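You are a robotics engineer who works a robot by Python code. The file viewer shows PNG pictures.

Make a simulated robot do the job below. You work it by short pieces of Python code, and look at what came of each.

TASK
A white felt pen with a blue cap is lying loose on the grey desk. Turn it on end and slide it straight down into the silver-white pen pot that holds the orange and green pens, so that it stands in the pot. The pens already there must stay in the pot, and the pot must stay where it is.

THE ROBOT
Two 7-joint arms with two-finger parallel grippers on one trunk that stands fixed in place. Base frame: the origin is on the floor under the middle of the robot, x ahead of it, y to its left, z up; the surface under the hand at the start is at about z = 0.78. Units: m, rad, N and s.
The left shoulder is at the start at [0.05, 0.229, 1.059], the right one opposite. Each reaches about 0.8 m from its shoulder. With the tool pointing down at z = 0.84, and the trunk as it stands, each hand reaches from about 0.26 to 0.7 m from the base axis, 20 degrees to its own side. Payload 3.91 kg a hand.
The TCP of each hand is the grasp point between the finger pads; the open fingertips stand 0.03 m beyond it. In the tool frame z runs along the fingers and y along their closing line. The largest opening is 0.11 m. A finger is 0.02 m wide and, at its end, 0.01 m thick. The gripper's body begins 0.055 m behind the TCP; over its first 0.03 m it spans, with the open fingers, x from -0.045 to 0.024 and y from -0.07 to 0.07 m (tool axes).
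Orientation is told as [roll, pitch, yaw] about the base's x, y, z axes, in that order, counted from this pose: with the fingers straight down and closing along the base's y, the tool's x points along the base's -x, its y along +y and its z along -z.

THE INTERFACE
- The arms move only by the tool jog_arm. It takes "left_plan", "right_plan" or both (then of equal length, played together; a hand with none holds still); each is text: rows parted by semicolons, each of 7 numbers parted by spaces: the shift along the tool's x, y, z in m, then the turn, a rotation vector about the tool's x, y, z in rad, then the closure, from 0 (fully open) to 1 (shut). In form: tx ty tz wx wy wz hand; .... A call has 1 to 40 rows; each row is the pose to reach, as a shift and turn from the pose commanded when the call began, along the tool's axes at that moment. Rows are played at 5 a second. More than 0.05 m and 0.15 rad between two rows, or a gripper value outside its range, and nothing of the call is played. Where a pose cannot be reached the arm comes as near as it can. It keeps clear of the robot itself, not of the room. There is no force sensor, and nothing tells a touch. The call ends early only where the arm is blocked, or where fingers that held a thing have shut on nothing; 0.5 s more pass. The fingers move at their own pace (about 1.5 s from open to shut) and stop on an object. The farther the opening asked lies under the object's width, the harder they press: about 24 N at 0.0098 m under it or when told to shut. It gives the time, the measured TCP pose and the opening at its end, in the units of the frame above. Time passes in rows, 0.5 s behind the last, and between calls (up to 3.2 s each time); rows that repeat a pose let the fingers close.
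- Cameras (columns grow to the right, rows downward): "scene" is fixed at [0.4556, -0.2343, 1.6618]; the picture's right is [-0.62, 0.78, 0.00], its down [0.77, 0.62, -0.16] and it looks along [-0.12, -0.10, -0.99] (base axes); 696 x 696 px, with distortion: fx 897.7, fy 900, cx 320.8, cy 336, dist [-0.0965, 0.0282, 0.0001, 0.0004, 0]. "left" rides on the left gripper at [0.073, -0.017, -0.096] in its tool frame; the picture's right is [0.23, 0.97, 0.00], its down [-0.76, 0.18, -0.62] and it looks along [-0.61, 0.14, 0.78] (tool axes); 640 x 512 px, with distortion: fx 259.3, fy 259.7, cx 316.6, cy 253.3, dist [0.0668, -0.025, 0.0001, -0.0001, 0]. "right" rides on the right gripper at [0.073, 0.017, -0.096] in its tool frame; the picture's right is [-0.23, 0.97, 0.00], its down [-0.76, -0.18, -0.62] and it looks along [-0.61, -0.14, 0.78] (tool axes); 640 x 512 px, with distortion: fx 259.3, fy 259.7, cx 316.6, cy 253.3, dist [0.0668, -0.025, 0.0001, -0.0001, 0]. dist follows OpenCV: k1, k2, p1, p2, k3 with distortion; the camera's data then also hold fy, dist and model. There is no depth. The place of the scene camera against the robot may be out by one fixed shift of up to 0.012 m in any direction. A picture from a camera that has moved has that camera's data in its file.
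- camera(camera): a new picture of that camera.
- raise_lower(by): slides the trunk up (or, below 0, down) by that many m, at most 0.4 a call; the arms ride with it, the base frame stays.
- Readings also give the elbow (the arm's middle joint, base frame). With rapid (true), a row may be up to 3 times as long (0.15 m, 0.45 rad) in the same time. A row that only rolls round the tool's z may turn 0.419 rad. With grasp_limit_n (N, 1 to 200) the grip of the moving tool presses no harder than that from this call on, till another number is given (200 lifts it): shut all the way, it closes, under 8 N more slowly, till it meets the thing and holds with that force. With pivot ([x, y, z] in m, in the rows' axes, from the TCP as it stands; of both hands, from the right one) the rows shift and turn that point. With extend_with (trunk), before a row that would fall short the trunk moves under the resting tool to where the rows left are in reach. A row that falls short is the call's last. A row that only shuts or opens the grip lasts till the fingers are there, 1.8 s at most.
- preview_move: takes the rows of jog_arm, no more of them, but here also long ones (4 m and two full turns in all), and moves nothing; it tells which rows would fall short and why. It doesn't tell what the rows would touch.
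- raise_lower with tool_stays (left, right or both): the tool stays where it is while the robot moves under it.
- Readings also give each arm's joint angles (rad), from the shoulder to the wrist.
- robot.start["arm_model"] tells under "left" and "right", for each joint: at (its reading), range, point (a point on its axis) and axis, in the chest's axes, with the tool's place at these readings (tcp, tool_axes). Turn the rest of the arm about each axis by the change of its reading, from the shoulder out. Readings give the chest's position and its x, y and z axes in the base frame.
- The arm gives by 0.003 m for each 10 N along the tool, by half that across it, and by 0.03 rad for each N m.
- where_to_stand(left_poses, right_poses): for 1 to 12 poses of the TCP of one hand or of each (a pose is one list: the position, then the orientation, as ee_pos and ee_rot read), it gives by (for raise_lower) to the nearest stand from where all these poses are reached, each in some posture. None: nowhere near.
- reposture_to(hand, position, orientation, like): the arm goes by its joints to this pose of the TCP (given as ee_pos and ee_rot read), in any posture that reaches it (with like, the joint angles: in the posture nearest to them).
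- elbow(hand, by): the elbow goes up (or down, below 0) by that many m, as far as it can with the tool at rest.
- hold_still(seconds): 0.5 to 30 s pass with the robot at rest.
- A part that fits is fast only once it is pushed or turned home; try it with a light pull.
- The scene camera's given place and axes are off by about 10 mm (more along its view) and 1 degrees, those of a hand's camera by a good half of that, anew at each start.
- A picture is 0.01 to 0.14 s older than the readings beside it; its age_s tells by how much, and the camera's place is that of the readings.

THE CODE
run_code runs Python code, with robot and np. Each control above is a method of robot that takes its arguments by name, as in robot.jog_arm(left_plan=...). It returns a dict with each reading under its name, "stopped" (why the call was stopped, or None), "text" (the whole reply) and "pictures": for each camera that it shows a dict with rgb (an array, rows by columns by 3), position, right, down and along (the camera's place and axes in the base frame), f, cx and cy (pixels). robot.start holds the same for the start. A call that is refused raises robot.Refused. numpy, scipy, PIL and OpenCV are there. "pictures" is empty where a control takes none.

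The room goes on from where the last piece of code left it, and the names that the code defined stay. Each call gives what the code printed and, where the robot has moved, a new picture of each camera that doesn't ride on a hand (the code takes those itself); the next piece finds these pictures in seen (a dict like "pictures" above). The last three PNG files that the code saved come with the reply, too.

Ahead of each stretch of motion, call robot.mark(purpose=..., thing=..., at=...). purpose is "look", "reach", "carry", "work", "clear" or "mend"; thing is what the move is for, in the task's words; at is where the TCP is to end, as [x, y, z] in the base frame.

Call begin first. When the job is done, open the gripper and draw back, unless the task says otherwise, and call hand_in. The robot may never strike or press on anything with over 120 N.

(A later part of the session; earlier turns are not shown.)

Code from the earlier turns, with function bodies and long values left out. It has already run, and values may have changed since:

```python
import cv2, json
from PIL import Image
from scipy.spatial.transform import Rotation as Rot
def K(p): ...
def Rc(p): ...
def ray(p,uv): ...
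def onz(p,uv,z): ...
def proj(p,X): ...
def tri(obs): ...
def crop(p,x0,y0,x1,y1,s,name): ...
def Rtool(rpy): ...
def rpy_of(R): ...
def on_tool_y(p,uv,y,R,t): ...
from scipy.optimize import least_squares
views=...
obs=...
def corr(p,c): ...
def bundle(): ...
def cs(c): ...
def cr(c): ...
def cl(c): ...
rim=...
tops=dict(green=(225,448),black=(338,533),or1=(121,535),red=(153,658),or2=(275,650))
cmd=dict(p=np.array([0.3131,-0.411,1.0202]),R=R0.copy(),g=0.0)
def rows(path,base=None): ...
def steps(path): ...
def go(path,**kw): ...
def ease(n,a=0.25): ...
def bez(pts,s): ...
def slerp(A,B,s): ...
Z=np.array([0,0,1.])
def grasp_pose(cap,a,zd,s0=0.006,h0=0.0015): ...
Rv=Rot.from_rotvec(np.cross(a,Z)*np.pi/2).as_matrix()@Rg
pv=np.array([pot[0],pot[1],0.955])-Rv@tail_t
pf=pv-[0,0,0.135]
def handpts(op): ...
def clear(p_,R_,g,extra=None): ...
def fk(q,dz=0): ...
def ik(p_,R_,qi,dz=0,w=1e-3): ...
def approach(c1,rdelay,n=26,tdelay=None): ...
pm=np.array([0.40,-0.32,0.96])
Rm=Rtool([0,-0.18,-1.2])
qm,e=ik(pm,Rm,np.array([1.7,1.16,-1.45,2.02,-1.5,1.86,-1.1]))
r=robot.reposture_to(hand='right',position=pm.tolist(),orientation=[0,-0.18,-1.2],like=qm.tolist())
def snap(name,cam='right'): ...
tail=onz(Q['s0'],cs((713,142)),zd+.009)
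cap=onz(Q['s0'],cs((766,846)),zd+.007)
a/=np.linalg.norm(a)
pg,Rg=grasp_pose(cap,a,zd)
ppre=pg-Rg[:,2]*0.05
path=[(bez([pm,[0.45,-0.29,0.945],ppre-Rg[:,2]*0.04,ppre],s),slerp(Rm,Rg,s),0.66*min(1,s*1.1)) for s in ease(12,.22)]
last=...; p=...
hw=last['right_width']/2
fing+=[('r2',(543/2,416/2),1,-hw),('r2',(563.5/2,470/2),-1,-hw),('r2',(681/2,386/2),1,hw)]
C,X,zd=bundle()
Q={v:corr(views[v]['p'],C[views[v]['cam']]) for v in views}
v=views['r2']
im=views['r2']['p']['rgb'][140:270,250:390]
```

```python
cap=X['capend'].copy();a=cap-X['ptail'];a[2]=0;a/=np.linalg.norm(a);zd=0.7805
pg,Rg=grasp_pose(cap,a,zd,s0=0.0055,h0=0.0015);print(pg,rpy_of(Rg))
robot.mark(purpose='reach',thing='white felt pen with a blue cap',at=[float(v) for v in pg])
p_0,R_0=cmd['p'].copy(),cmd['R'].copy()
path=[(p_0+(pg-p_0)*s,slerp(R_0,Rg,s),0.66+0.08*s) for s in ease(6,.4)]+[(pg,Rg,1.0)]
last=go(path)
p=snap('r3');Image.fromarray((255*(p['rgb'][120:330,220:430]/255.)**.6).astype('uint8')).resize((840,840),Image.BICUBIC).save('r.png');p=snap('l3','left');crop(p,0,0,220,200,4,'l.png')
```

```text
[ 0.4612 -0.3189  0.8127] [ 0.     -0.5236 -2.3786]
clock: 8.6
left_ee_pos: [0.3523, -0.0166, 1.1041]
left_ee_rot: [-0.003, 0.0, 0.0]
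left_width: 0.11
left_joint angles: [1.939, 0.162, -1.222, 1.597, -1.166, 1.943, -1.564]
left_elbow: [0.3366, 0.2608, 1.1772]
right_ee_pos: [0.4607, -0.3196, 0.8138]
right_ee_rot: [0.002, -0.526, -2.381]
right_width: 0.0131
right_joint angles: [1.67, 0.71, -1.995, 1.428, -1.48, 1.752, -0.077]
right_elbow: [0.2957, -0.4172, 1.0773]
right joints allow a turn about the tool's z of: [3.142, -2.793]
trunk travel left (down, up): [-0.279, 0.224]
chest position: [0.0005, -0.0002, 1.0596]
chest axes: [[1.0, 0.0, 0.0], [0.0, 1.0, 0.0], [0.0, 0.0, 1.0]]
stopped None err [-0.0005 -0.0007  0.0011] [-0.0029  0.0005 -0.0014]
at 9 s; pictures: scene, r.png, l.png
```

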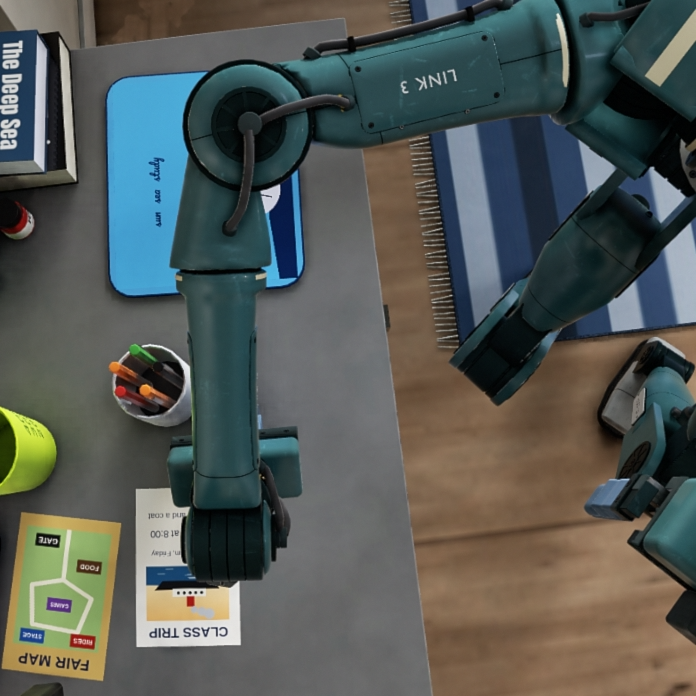

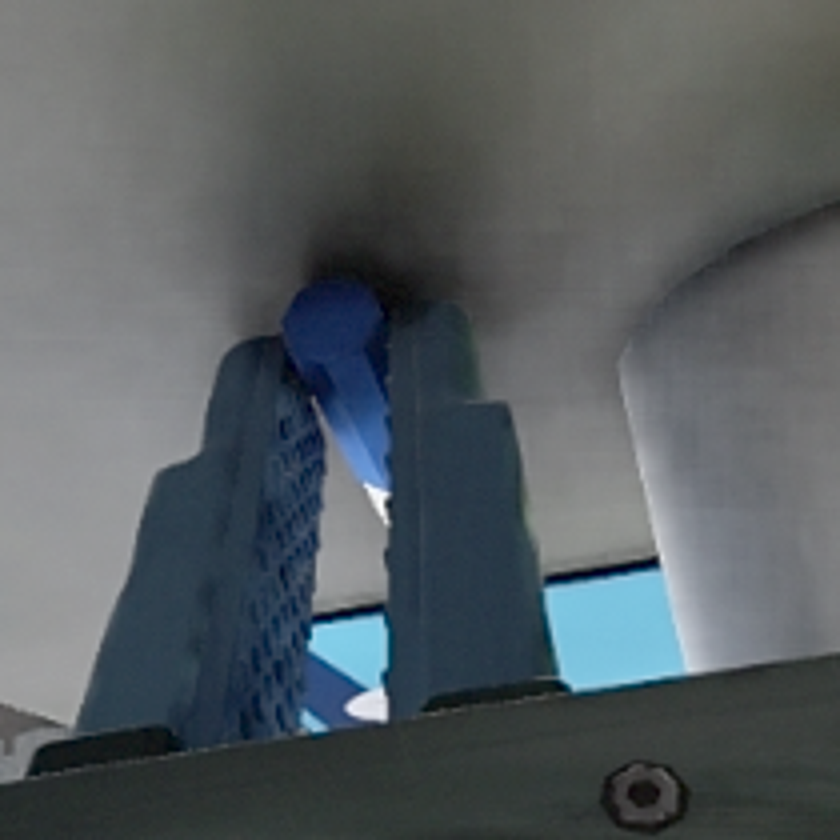

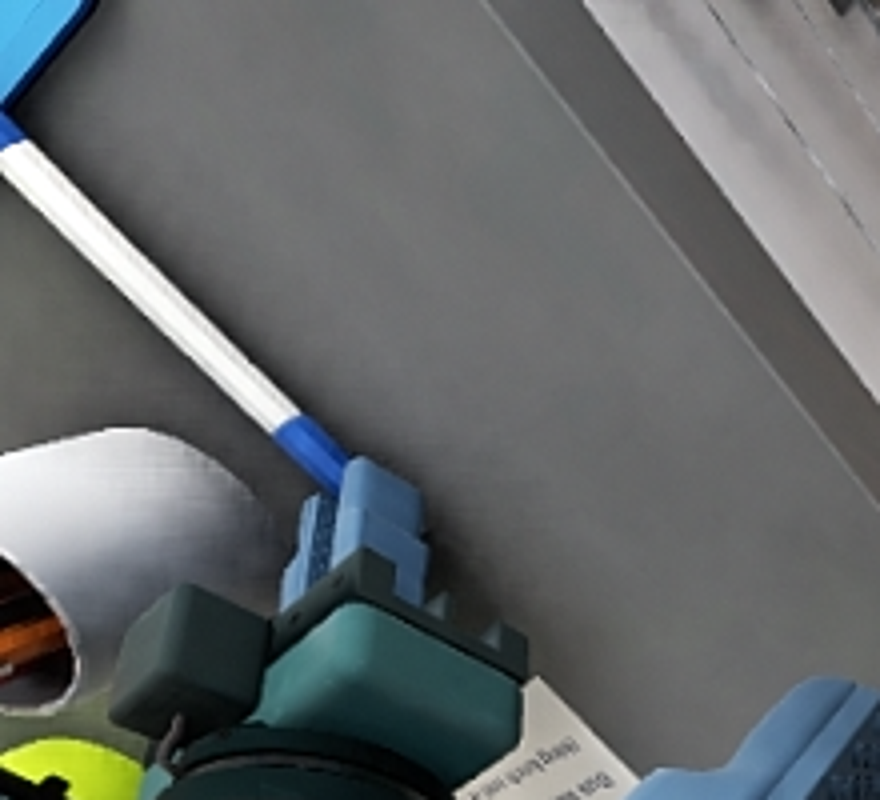

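```python
Q={v:corr(views[v]['p'],C[views[v]['cam']]) for v in views}
def f(x): return [np.linalg.norm(onz(Q[v],uv,x[2])[:2]-x[:2])-x[3] for v,uv in rim]
s=least_squares(f,[.48,-.41,.87,.03]);print(s.x); pot=s.x
vg=views['r3'];cap_t=vg['R'].T@(cap-vg['t']);tail=onz(Q['s0'],cs((713,143)),0.789);tail_t=vg['R'].T@(tail-vg['t']);print(cap_t,tail_t,tail)
im=cv2.resize((255*(views['r1']['p']['rgb'][150:310,320:440]/255.)**.7).astype('uint8'),None,fx=7,fy=7,interpolation=cv2.INTER_CUBIC)
for k,c in tops.items():
    for z in (0.91,0.92,0.93,0.94,0.95):
        T=onz(Q['s0'],cs(c),z);uv=(proj(Q['r1'],T)[0]+.5-[320,150])*7
        col=dict(green=(0,255,0),black=(255,255,255),or1=(255,200,0),red=(255,0,0),or2=(255,0,255))[k]
        cv2.circle(im,tuple(int(x) for x in uv),3,col,-1)
for t in np.linspace(0,6.28,40):
    uv=(proj(Q['r1'],[pot[0]+pot[3]*np.cos(t),pot[1]+pot[3]*np.sin(t),pot[2]])[0]+.5-[320,150])*7;cv2.circle(im,tuple(int(x) for x in uv),2,(0,255,255),-1)
Image.fromarray(im).save('r.png')
```

```text
[ 0.4797 -0.4019  0.8712  0.0322]
[ 0.013  -0.0002  0.0232] [-0.1081  0.      0.0914] [ 0.3599 -0.4159  0.789 ]
at 9 s; pictures: r.png
```

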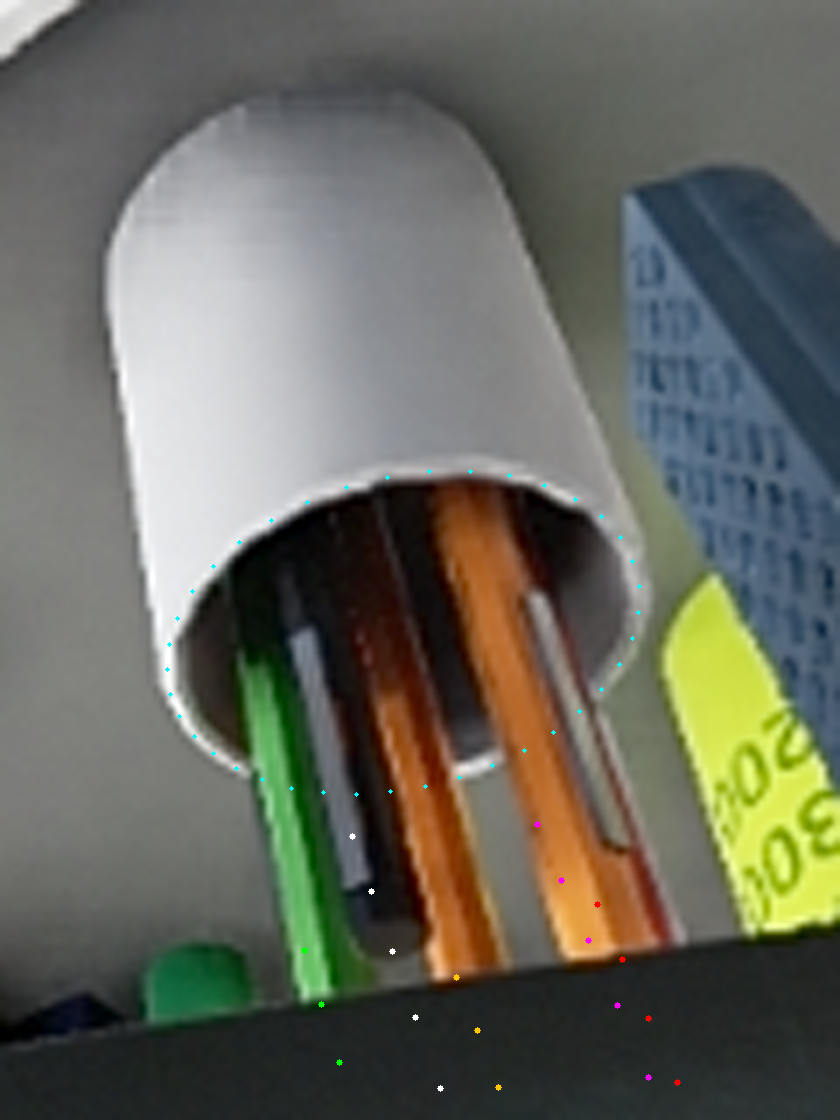

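```python
u_t=(cap_t-tail_t);u_t[1]=0;u_t/=np.linalg.norm(u_t)
def upright(u_t,Rref):
    w=Rref@u_t;ax=np.cross(w,Z);return Rot.from_rotvec(ax/np.linalg.norm(ax)*np.arctan2(np.linalg.norm(ax),w@Z)).as_matrix()@Rref
Rv=upright(u_t,Rg)
tgt=np.array([0.4800,-0.4028])
pv=np.r_[tgt,0.962]-Rv@tail_t
penpts=np.array([tail_t+(cap_t-tail_t)*s for s in np.linspace(0,1,12)])
def sm(s,d,e_=0.15):
    u=np.clip((s-d)/(1-d),0,1);return (u*u/(2*e_) if u<e_ else u-e_/2)/(1-e_/2)
path=[(bez([pg,pg+[0,0,0.13],np.r_[pg[:2]-a*0.05,pv[2]+0.01],pv],s),slerp(Rg,Rv,sm(s,0.10)),1.0) for s in ease(20,.25)]
print(pv,rpy_of(Rv),steps(path));print(np.round([clear(q[0],q[1],.88) for q in path],3).T);print(np.round([clear(*q,extra=penpts) for q in path],3).T)
print(np.array([q[0]+q[1]@tail_t for q in path]))
print(robot.preview_move(right_plan=rows(path+[(pv-Z*.14,Rv,1)]))['text'])
```

```text
Traceback (most recent call last):
  File "code17", line 11, in <module>
    path=[(bez([pg,pg+[0,0,0.13],np.r_[pg[:2]-a*0.05,pv[2]+0.01],pv],s),slerp(Rg,Rv,sm(s,0.10)),1.0) for s in ease(20,.25)]
                                       ~~~~~~^~~~~~~
ValueError: operands could not be broadcast together with shapes (2,) (3,)
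at 9 s; pictures: none, as the robot has not moved
```

```python
path=[(bez([pg,pg+[0,0,0.13],np.r_[pg[:2]-a[:2]*0.03,pv[2]+0.01],pv],s),slerp(Rg,Rv,sm(s,0.10)),1.0) for s in ease(20,.25)]
print(pv,rpy_of(Rv),steps(path));print(np.round([clear(q[0],q[1],.88) for q in path],3).T);print(np.round([clear(*q,extra=penpts) for q in path],3).T)
print(np.array([q[0]+q[1]@tail_t for q in path]))
print(robot.preview_move(right_plan=rows(path+[(pv-Z*.14,Rv,1)]))['text'])
q=np.array(last['right_joint angles'])
for pp in path+[(pv-Z*d,Rv,1) for d in(.05,.1,.14)]:
    q,e=ik(pp[0],pp[1],q);print(np.round(q,2),round(e,4),fk(q)[2][3])
```

```text
[ 0.4608 -0.4211  1.1011] [-0.      1.0576 -2.3786] (np.float64(0.027416906763654686), 0.12662111567312684)
[[0.    0.    0.    0.    0.01  0.022 0.019 0.022 0.025 0.042 0.061 0.08
  0.097 0.111 0.123 0.131 0.135 0.137 0.138 0.138]
 [0.004 0.012 0.025 0.044 0.068 0.095 0.122 0.149 0.175 0.198 0.219 0.239
  0.256 0.271 0.283 0.291 0.295 0.297 0.297 0.297]]
[[0.039 0.039 0.039 0.039 0.039 0.038 0.037 0.035 0.033 0.033 0.034 0.033
  0.029 0.02  0.013 0.017 0.02  0.021 0.022 0.022]
 [0.008 0.016 0.029 0.048 0.07  0.084 0.095 0.105 0.116 0.126 0.137 0.147
  0.156 0.164 0.171 0.176 0.179 0.181 0.181 0.182]]
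[[ 0.3605 -0.4152  0.7902]
 [ 0.3605 -0.4153  0.7981]
 [ 0.3603 -0.4155  0.8114]
 [ 0.3599 -0.416   0.8303]
 [ 0.3596 -0.4166  0.8505]
 [ 0.3609 -0.4162  0.865 ]
 [ 0.3641 -0.4145  0.8752]
 [ 0.3688 -0.4123  0.8857]
 [ 0.375  -0.4097  0.8963]
 [ 0.3825 -0.4069  0.9069]
 [ 0.3915 -0.4042  0.9172]
 [ 0.4019 -0.4016  0.9271]
 [ 0.4135 -0.3995  0.9364]
 [ 0.4264 -0.3981  0.9447]
 [ 0.4405 -0.3978  0.9518]
 [ 0.454  -0.3985  0.9569]
 [ 0.4651 -0.3998  0.9598]
 [ 0.4733 -0.4013  0.9613]
 [ 0.4783 -0.4024  0.9619]
 [ 0.48   -0.4028  0.962 ]]
every row is in reach
[ 1.67  0.71 -1.99  1.43 -1.48  1.75 -0.08] 0.0 [ 0.2972 -0.4172  1.0769]
[ 1.69  0.71 -1.99  1.44 -1.47  1.77 -0.08] 0.0 [ 0.2961 -0.4182  1.0805]
[ 1.71  0.72 -1.98  1.45 -1.46  1.79 -0.08] 0.0 [ 0.2942 -0.4199  1.0865]
[ 1.75  0.73 -1.97  1.46 -1.44  1.83 -0.08] 0.0 [ 0.2914 -0.4222  1.0947]
[ 1.8   0.76 -1.95  1.49 -1.43  1.86 -0.08] 0.0 [ 0.2837 -0.4292  1.1053]
[ 1.85  0.83 -1.91  1.55 -1.41  1.84 -0.09] 0.0 [ 0.2676 -0.4443  1.1154]
[ 1.91  0.91 -1.86  1.61 -1.39  1.81 -0.09] 0.0 [ 0.2468 -0.4617  1.1219]
[ 1.95  0.99 -1.81  1.66 -1.37  1.78 -0.11] 0.0 [ 0.2262 -0.4768  1.1251]
[ 1.99  1.06 -1.76  1.69 -1.35  1.74 -0.13] 0.0 [ 0.2062 -0.4898  1.1254]
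[ 2.03  1.13 -1.71  1.71 -1.32  1.7  -0.16] 0.0 [ 0.187  -0.5009  1.1232]
[ 2.05  1.19 -1.67  1.72 -1.29  1.65 -0.2 ] 0.0 [ 0.1687 -0.5102  1.119 ]
[ 2.07  1.26 -1.63  1.73 -1.26  1.6  -0.24] 0.0 [ 0.1514 -0.5181  1.1131]
[ 2.08  1.32 -1.6   1.73 -1.22  1.54 -0.28] 0.0 [ 0.1348 -0.5246  1.1059]
[ 2.08  1.38 -1.58  1.72 -1.17  1.46 -0.34] 0.0 [ 0.1188 -0.5298  1.0976]
[ 2.08  1.44 -1.57  1.71 -1.12  1.38 -0.41] 0.0 [ 0.1033 -0.5339  1.0888]
[ 2.06  1.49 -1.57  1.69 -1.05  1.3  -0.49] 0.0 [ 0.0899 -0.5366  1.0808]
[ 2.05  1.53 -1.57  1.68 -0.99  1.23 -0.56] 0.0 [ 0.08   -0.5381  1.0748]
[ 2.04  1.55 -1.58  1.66 -0.94  1.19 -0.62] 0.0 [ 0.0733 -0.5388  1.0708]
[ 2.03  1.57 -1.59  1.65 -0.91  1.16 -0.66] 0.0 [ 0.0696 -0.5391  1.0685]
[ 2.03  1.57 -1.59  1.65 -0.89  1.15 -0.67] 0.0 [ 0.0684 -0.5392  1.0678]
[ 1.96  1.63 -1.67  1.71 -0.86  1.04 -0.77] 0.0 [ 0.053  -0.5399  1.0583]
[ 1.9   1.66 -1.77  1.74 -0.82  0.92 -0.9 ] 0.0 [ 0.0433 -0.5397  1.0529]
[ 1.86  1.67 -1.85  1.75 -0.76  0.84 -1.01] 0.0 [ 0.0405 -0.5396  1.0509]
at 9 s; pictures: scene
```

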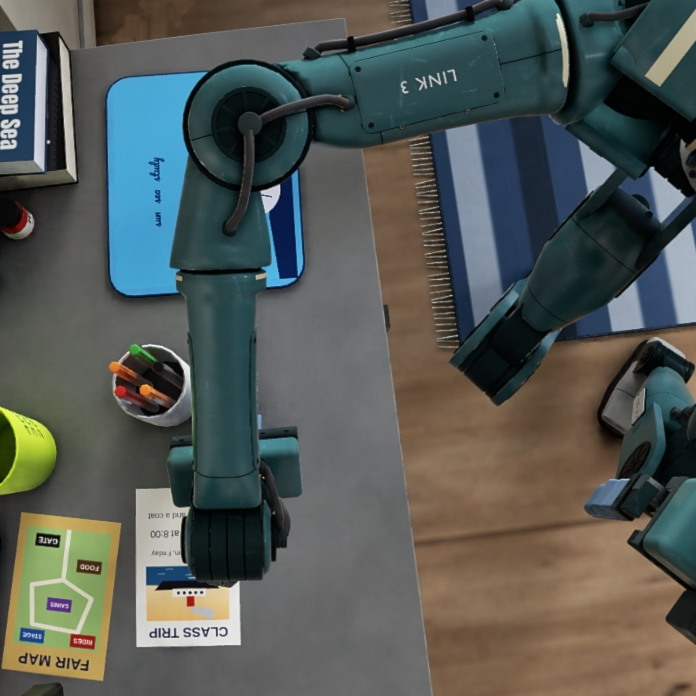

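```python
path=[(bez([pg,pg+[0,0,0.13]+a*0.005,np.r_[pg[:2]-a[:2]*0.025,pv[2]+0.03],pv],s),slerp(Rg,Rv,sm(s,0.10)),1.0) for s in ease(20,.25)]
robot.mark(purpose='carry',thing='white felt pen with a blue cap',at=[float(v) for v in pv])
last=go(path)
p=snap('r4');crop(p,200,120,440,340,4,'r.png');p=snap('s4','scene');crop(p,20,230,240,450,5,'s.png');p=snap('l4','left');crop(p,0,0,220,300,3,'l.png')
```

```text
clock: 12.9
left_ee_pos: [0.3523, -0.0166, 1.1041]
left_ee_rot: [-0.003, 0.0, 0.0]
left_width: 0.11
left_joint angles: [1.941, 0.162, -1.22, 1.595, -1.164, 1.944, -1.566]
left_elbow: [0.3376, 0.2615, 1.1766]
right_ee_pos: [0.4604, -0.4206, 1.1019]
right_ee_rot: [0.005, 1.058, -2.371]
right_width: 0.0129
right_joint angles: [1.972, 1.569, -1.532, 1.649, -0.894, 1.152, -0.672]
right_elbow: [0.0689, -0.5389, 1.0678]
right joints allow a turn about the tool's z of: [3.665, -2.269]
trunk travel left (down, up): [-0.279, 0.224]
chest position: [0.0002, -0.0008, 1.0582]
chest axes: [[1.0, 0.0, 0.0001], [0.0, 1.0, 0.0], [-0.0001, 0.0, 1.0]]
stopped None err [-0.0004  0.0005  0.0008] [-0.0015 -0.002   0.0032]
at 13 s; pictures: scene, r.png, s.png, l.png
```

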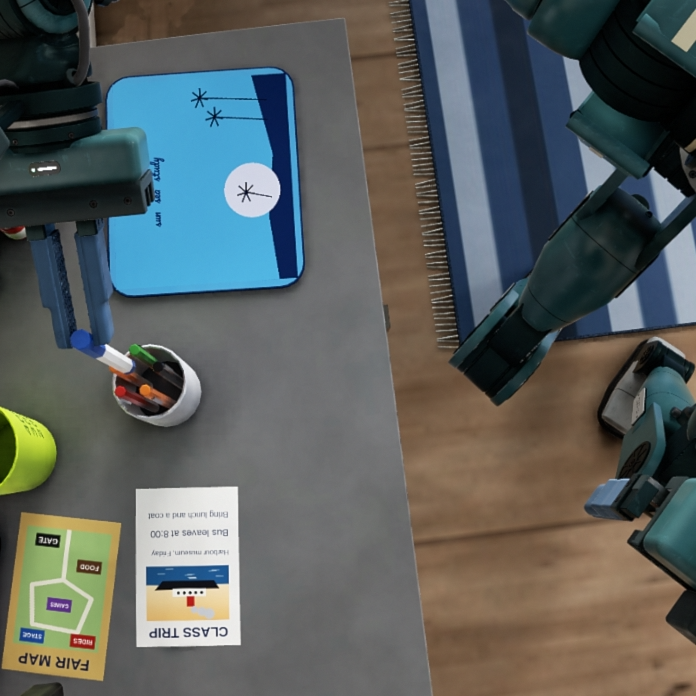

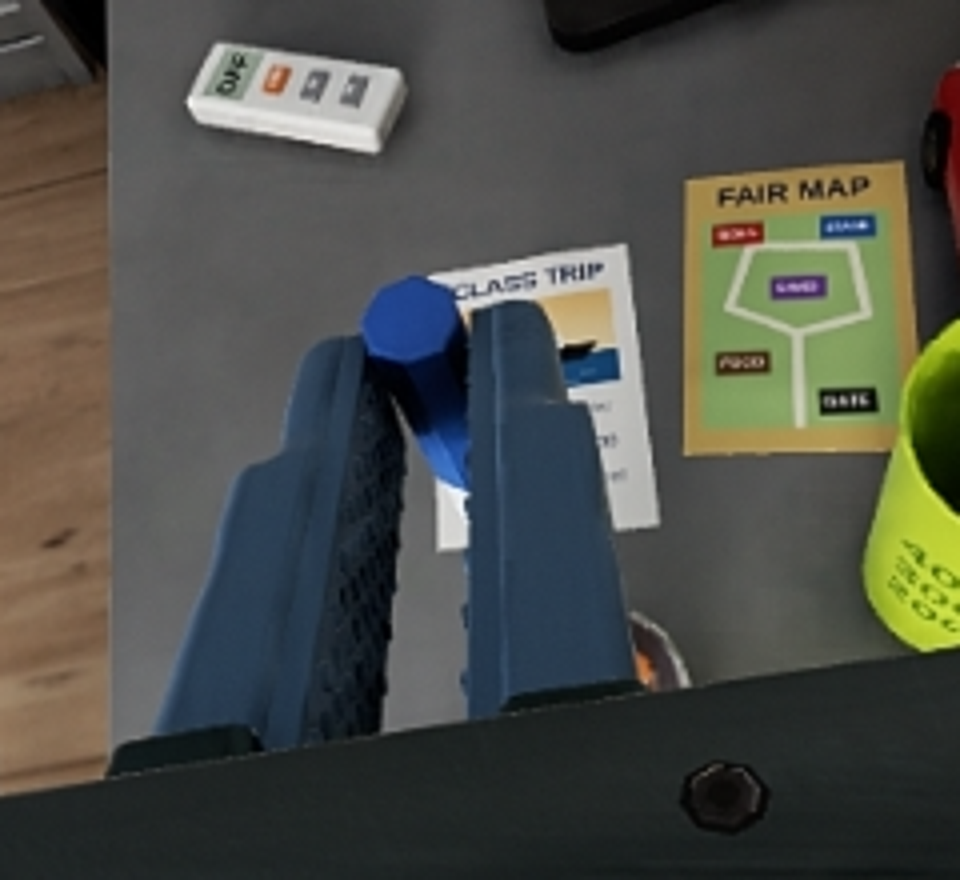

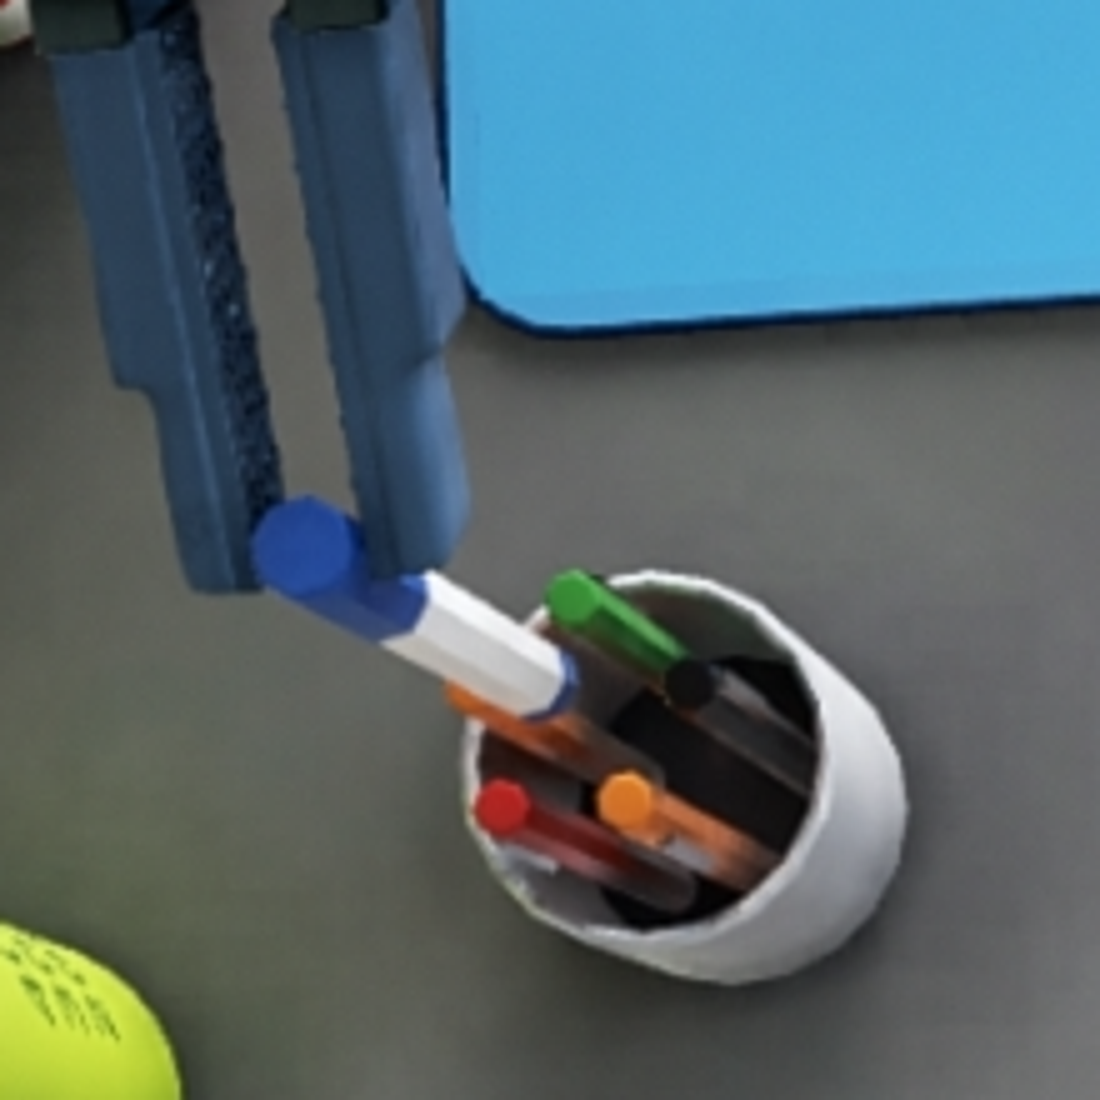

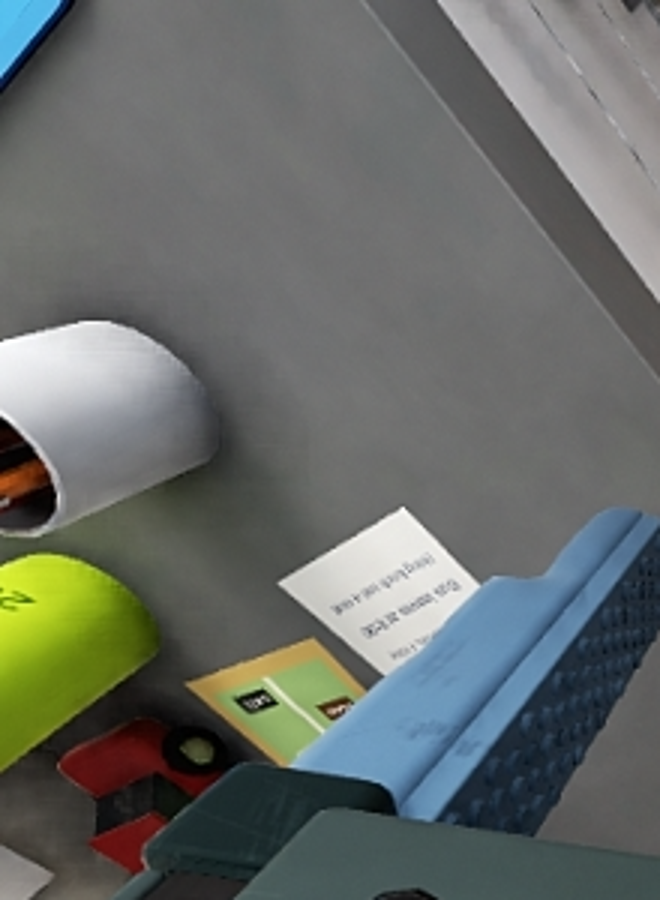

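```python
v=views['r4']
obs['r4']={k:(200+u/4,120+w/4) for k,(u,w) in dict(paperA=(437,552),paperB=(661,525),paperC=(627,243),mapA=(684,455),mapC=(685,181),mapD=(904,160),gate=(848,401),food=(742,362),off=(229,75),org=(276,79)).items()}
obs['s0'].update(mapC=(413/4,396+1140/4),mapD=(7/4,396+1090/4))
views['s4'].update(R=v['R'],t=v['t'])
fing+=[('s4',(20+261/5,230+590/5),1,.0066),('s4',(20+372/5,230+580/5),1,-.0066)]
C,X,zd=bundle();Q={w:corr(views[w]['p'],C[views[w]['cam']]) for w in views}
def c4(c): return np.array([20+c[0]/5-.5,230+c[1]/5-.5])
capw=v['t']+v['R']@cap_t;tailw=v['t']+v['R']@tail_t
print('pred',capw,tailw);print('seen',onz(Q['s4'],c4((306,548)),capw[2]),onz(Q['s4'],c4((541,681)),tailw[2]))
def f(x): return [np.linalg.norm(onz(Q[v],uv,x[2])[:2]-x[:2])-x[3] for v,uv in rim]
s=least_squares(f,[.48,-.41,.87,.03]);print(s.x); pot=s.x
for z in (0.925,0.93,0.935,0.94):
    T={k:onz(Q['s0'],cs(c),z) for k,c in tops.items()};print(z,{k:(round(float(np.hypot(*(v[:2]-pot[:2]))),4),round(float(np.degrees(np.arctan2(*(v[:2]-pot[:2])[::-1]))))) for k,v in T.items()},np.mean(list(T.values()),0))
im=cv2.resize((255*(views['r0']['p']['rgb'][240:310,310:390]/255.)**.7).astype('uint8'),None,fx=12,fy=12,interpolation=cv2.INTER_CUBIC)
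for k,c in tops.items():
    for z in (0.92,0.93,0.94):
        T=onz(Q['s0'],cs(c),z)
        for zz in (0.88,0.89,0.9):
            uv=(proj(Q['r0'],[T[0],T[1],zz])[0]+.5-[310,240])*12
            cv2.circle(im,tuple(int(x) for x in uv),3,dict(green=(0,0,255),black=(255,255,255),or1=(255,255,0),red=(0,255,255),or2=(255,0,255))[k],-1)
Image.fromarray(im).save('r.png')
```

```text
cost 36.51106795170723 n 213 max 3.5899350923029942
{'scene': array([ 0.0102,  0.0038, -0.0013,  0.0044, -0.0046,  0.0061]), 'right': array([ 0.0062,  0.0026, -0.003 , -0.0007, -0.008 ,  0.0024]), 'left': array([-0.0043,  0.0038,  0.0008,  0.0013, -0.0015, -0.0058])}
zd,w,zt [0.7813 0.0093 0.0285] [0.0005 0.0002 0.0009]
bk1 [ 0.3883 -0.6274  0.8636] [0.0008 0.0011 0.0016]
bk2 [ 0.2872 -0.7142  0.866 ] [0.0006 0.0016 0.0017]
bk3 [ 0.3718 -0.6148  0.7811] [0.0006 0.0012 0.0021]
capend [ 0.4607 -0.3199  0.7877] [0.0004 0.0004 0.0007]
dot [ 0.3622 -0.646   0.8275] [0.0006 0.0012 0.0018]
food [ 0.658  -0.3538  0.7816] [0.0006 0.0004 0.0006]
gate [ 0.6642 -0.402   0.7817] [0.0007 0.0004 0.0006]
mapA [ 0.6058 -0.3565  0.7815] [0.0005 0.0004 0.0006]
mapB [ 0.6601 -0.4403  0.7815] [0.0007 0.0006 0.0007]
mapC [ 0.7314 -0.2749  0.7815] [0.0008 0.0007 0.0007]
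mapD [ 0.7856 -0.3588  0.7816] [0.0009 0.0006 0.0006]
off [ 0.661  -0.0268  0.8011] [0.0013 0.0012 0.0012]
org [ 0.6703 -0.0535  0.8018] [0.0016 0.0011 0.0014]
pad1 [ 0.3223 -0.3865  0.7837] [0.0005 0.0005 0.0007]
pad2 [ 0.3101 -0.3733  0.7825] [0.0005 0.0004 0.0008]
paperA [ 0.5079 -0.2899  0.7815] [0.0003 0.0003 0.0005]
paperB [ 0.5708 -0.3656  0.7821] [0.0004 0.0005 0.0006]
paperC [ 0.6867 -0.2705  0.7815] [0.0007 0.0005 0.0006]
pcap [ 0.4306 -0.3484  0.7891] [0.0004 0.0005 0.001 ]
ptail [ 0.3671 -0.4087  0.7897] [0.0004 0.0007 0.0014]
sea [ 0.3318 -0.5385  0.7841] [0.0005 0.0007 0.001 ]
star [ 0.2728 -0.4693  0.7833] [0.0006 0.001  0.0008]
sun [ 0.3502 -0.5222  0.7843] [0.0005 0.0007 0.0009]
pred [ 0.4794 -0.402   1.1018] [ 0.4799 -0.4024  0.9628]
seen [ 0.4784 -0.4024  1.1018] [ 0.4777 -0.4033  0.9628]
[ 0.4798 -0.4025  0.8715  0.0323]
0.925 {'green': (0.0211, -135), 'black': (0.0183, 150), 'or1': (0.0205, -70), 'red': (0.0195, -5), 'or2': (0.0146, 67)} [ 0.4801 -0.4052  0.925 ]
0.93 {'green': (0.0203, -138), 'black': (0.0189, 147), 'or1': (0.0192, -69), 'red': (0.0191, -2), 'or2': (0.0155, 69)} [ 0.4799 -0.404   0.93  ]
0.935 {'green': (0.0195, -141), 'black': (0.0197, 144), 'or1': (0.0178, -68), 'red': (0.0188, 2), 'or2': (0.0165, 72)} [ 0.4797 -0.4027  0.935 ]
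0.94 {'green': (0.0188, -144), 'black': (0.0204, 142), 'or1': (0.0165, -67), 'red': (0.0185, 6), 'or2': (0.0175, 73)} [ 0.4795 -0.4015  0.94  ]
at 13 s; pictures: r.png
```

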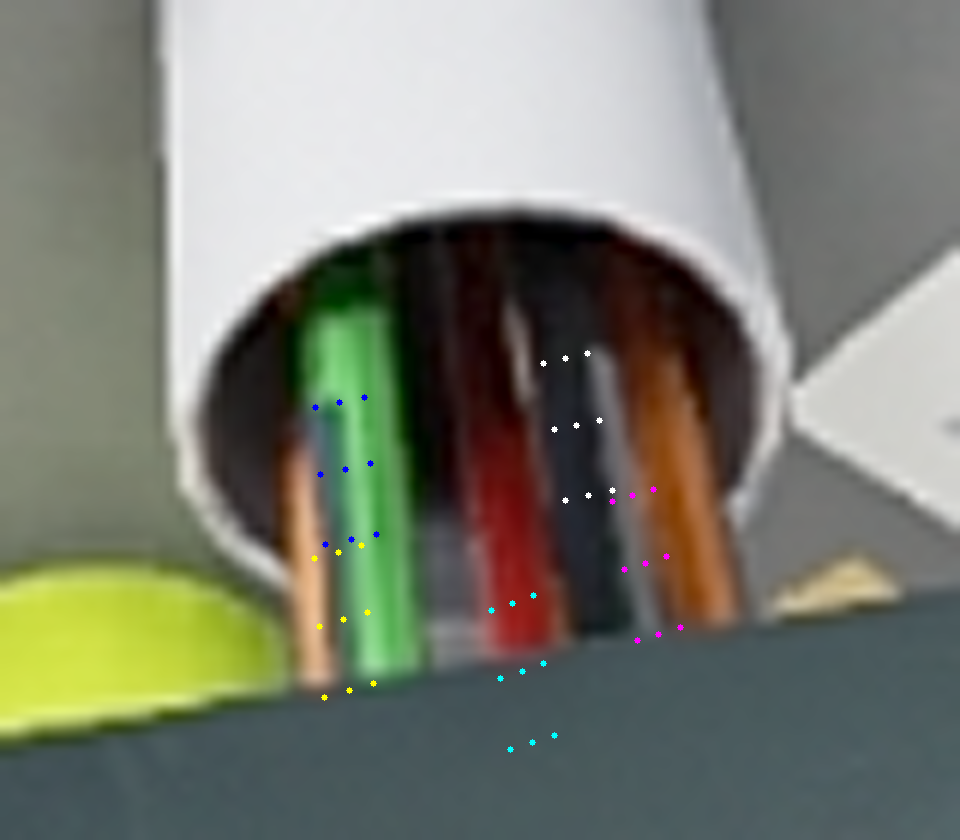

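```python
sh=np.array([0.0013,0.0005,0]);pf=pv+sh-Z*0.137
print('finger corner',pf+Rv@[-.0095,0,.03],'tail',pf+Rv@tail_t)
robot.mark(purpose='carry',thing='white felt pen with a blue cap',at=[float(v) for v in pf])
path=[(pv+sh*min(1,s/0.08)-Z*0.137*s,Rv,1.0) for s in ease(14,.3)]
last=go(path)
p=snap('r5');crop(p,200,120,440,340,4,'r.png');p=snap('s5','scene');crop(p,20,230,240,450,5,'s.png');p=snap('l5','left');crop(p,0,60,160,240,5,'l.png')
```

```text
finger corner [ 0.4776 -0.4058  0.9411] tail [ 0.4813 -0.4023  0.825 ]
clock: 16.2
left_ee_pos: [0.3523, -0.0166, 1.1041]
left_ee_rot: [-0.003, 0.0, 0.0]
left_width: 0.11
left_joint angles: [1.941, 0.162, -1.22, 1.595, -1.164, 1.944, -1.566]
left_elbow: [0.3376, 0.2615, 1.1766]
right_ee_pos: [0.4628, -0.42, 0.9636]
right_ee_rot: [0.008, 1.056, -2.37]
right_width: 0.0129
right_joint angles: [1.728, 1.658, -1.719, 1.738, -0.75, 0.836, -1.019]
right_elbow: [0.0427, -0.5419, 1.0544]
right joints allow a turn about the tool's z of: [4.014, -1.92]
trunk travel left (down, up): [-0.279, 0.224]
chest position: [0.0002, -0.0008, 1.0582]
chest axes: [[1.0, 0.0, 0.0], [0.0, 1.0, 0.0], [0.0, 0.0, 1.0]]
stopped None err [ 0.0007  0.0006 -0.0005] [-0.0039 -0.0016  0.0016]
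at 16 s; pictures: scene, r.png, s.png, l.png
```

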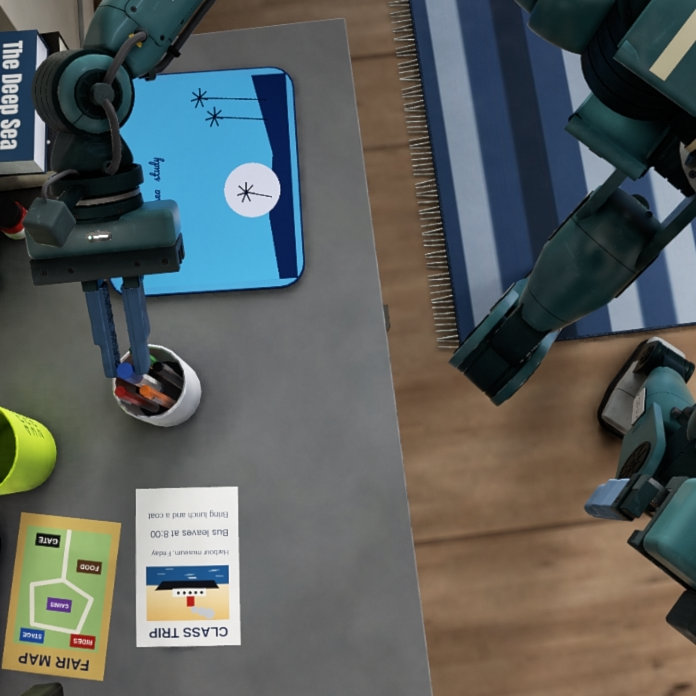

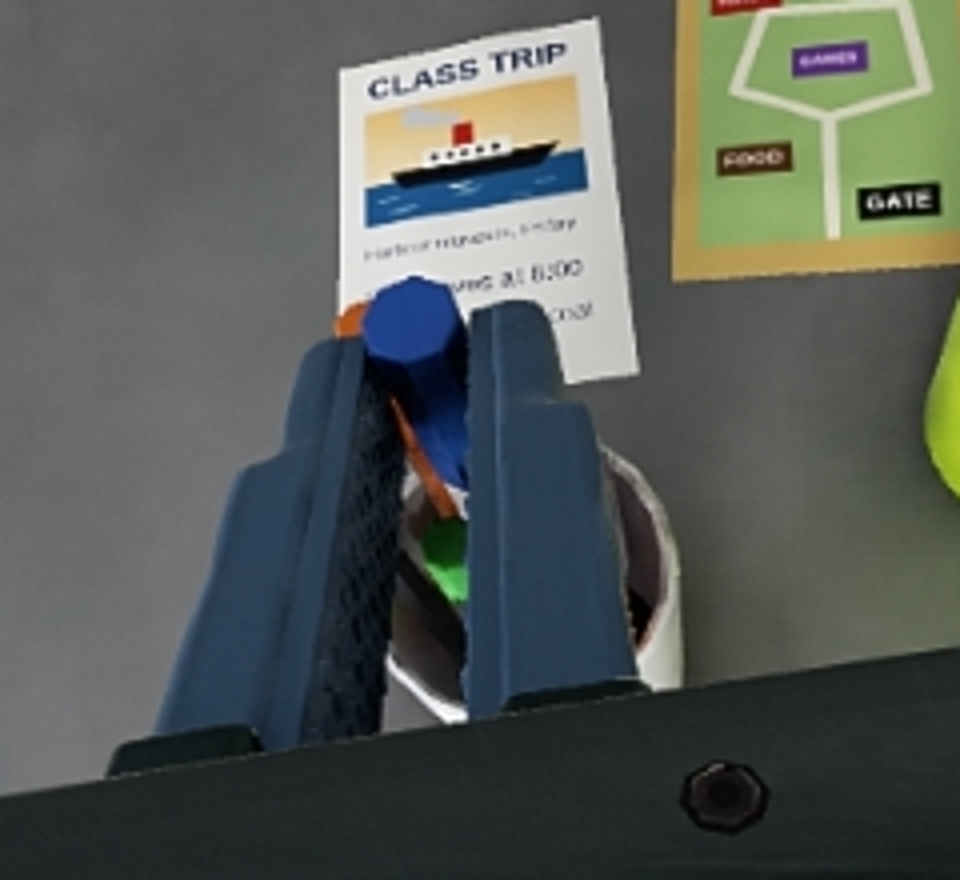

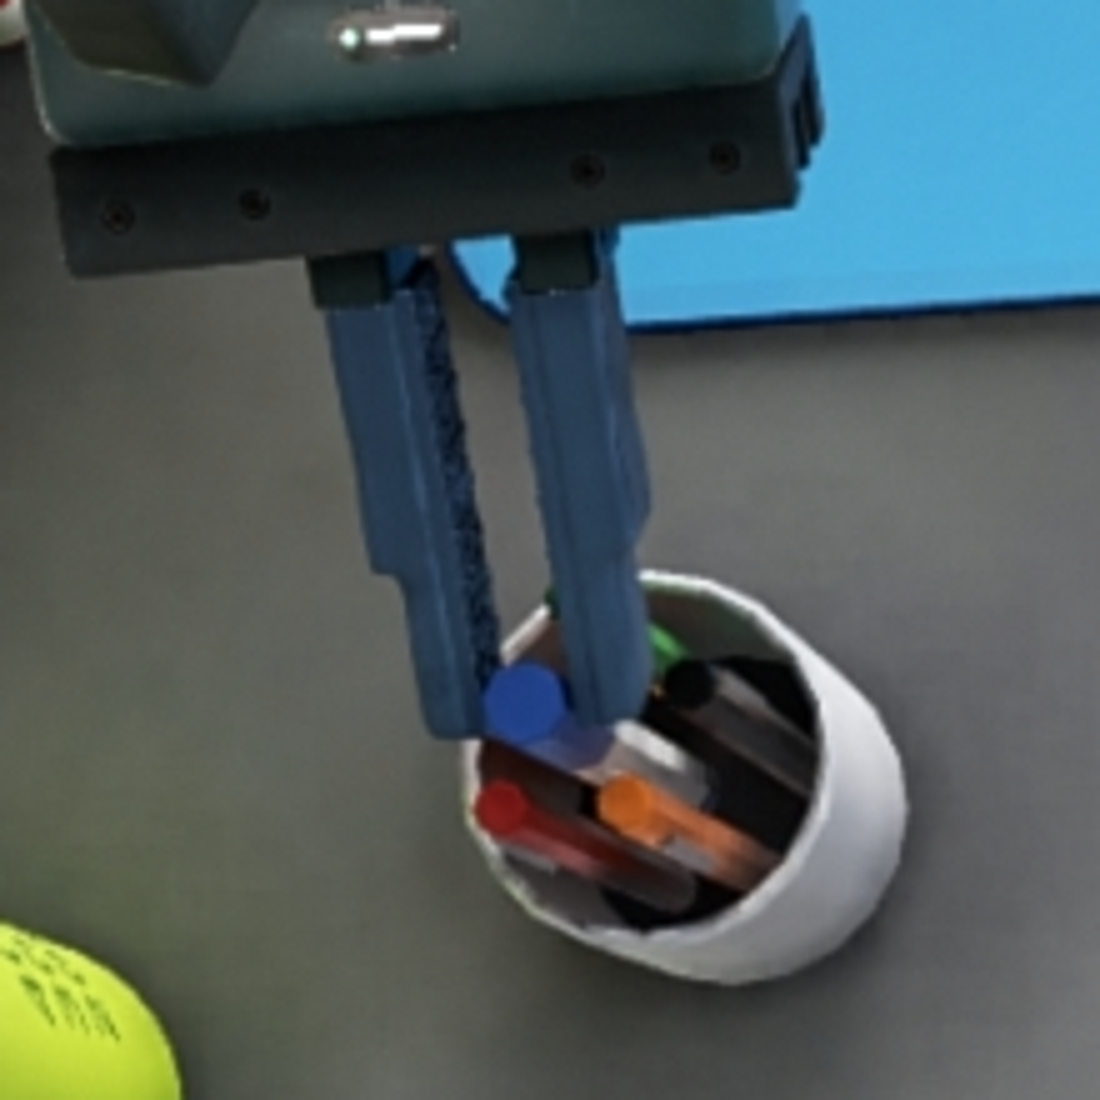

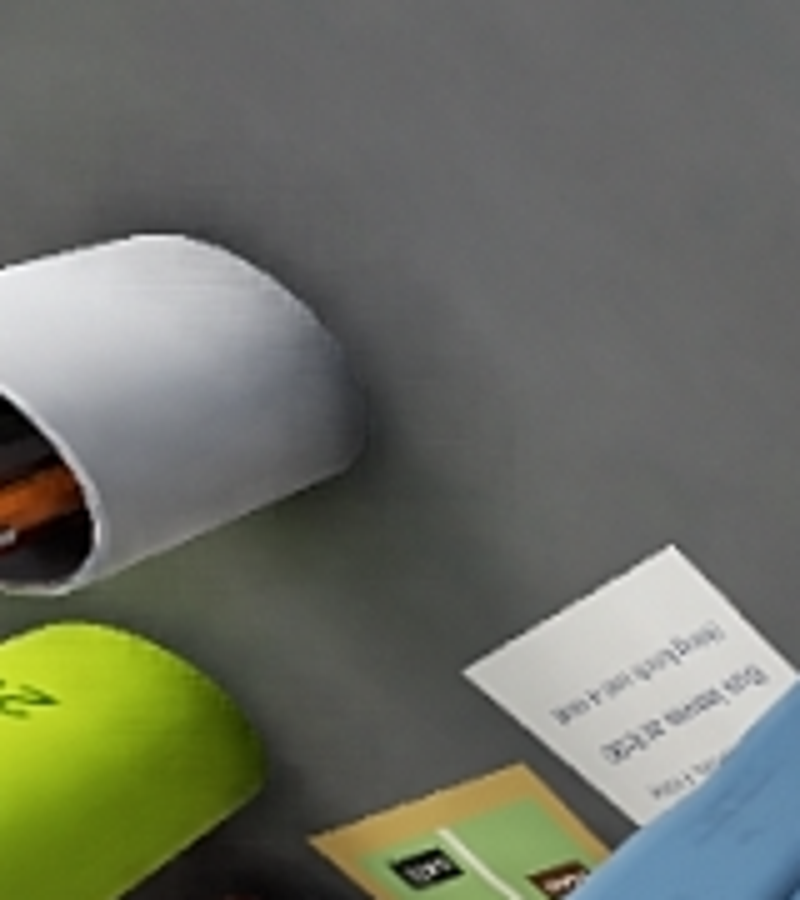

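```python
Q={w:corr(views[w]['p'],C[views[w]['cam']]) for w in views}
G,e=tri([(Q['s0'],cs(tops['green'])),(Q['r5'],np.array([200+455/4-.5,120+545/4-.5]))]);print(G,e)
dz=0.004 if G[2]<0.940 else 0.0
pe=pf-Z*dz;pend=pe+Z*0.08-a*0.07
robot.mark(purpose='clear',thing='white felt pen with a blue cap',at=[float(v) for v in pend])
path=([(pe,Rv,1.0)] if dz else [])+[(pe,Rv,0.84),(pe,Rv,0.76)]+[(bez([pe,pe+Z*0.05-a*0.01,pend],s),Rv,0.76*(1-np.clip((s-0.1)/0.9,0,1))) for s in ease(9,.35)]
last=go(path)
p=snap('r6');crop(p,200,80,440,300,4,'r.png');p=snap('s6','scene');crop(p,20,230,240,450,5,'s.png');p=snap('l6','left');crop(p,0,60,160,240,5,'l.png')
```

```text
[ 0.4652 -0.4155  0.9329] [array([-0.5,  0.3]), array([-0.6,  0.5])]
clock: 19.2
left_ee_pos: [0.3523, -0.0166, 1.1041]
left_ee_rot: [-0.003, 0.0, 0.0]
left_width: 0.11
left_joint angles: [1.941, 0.162, -1.223, 1.597, -1.164, 1.941, -1.566]
left_elbow: [0.3333, 0.2592, 1.1797]
right_ee_pos: [0.4107, -0.4692, 1.04]
right_ee_rot: [-0.004, 1.057, -2.382]
right_width: 0.1075
right_joint angles: [1.916, 1.78, -1.607, 1.688, -0.808, 1.168, -0.901]
right_elbow: [0.0061, -0.5354, 1.0445]
right joints allow a turn about the tool's z of: [4.014, -2.094]
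trunk travel left (down, up): [-0.279, 0.224]
chest position: [-0.0007, 0.0006, 1.0594]
chest axes: [[1.0, 0.0, 0.0001], [0.0, 1.0, 0.0001], [-0.0001, -0.0001, 1.0]]
stopped None err [-0.0008 -0.0002 -0.0001] [0.001  0.0018 0.0001]
at 19 s; pictures: scene, r.png, s.png, l.png
```

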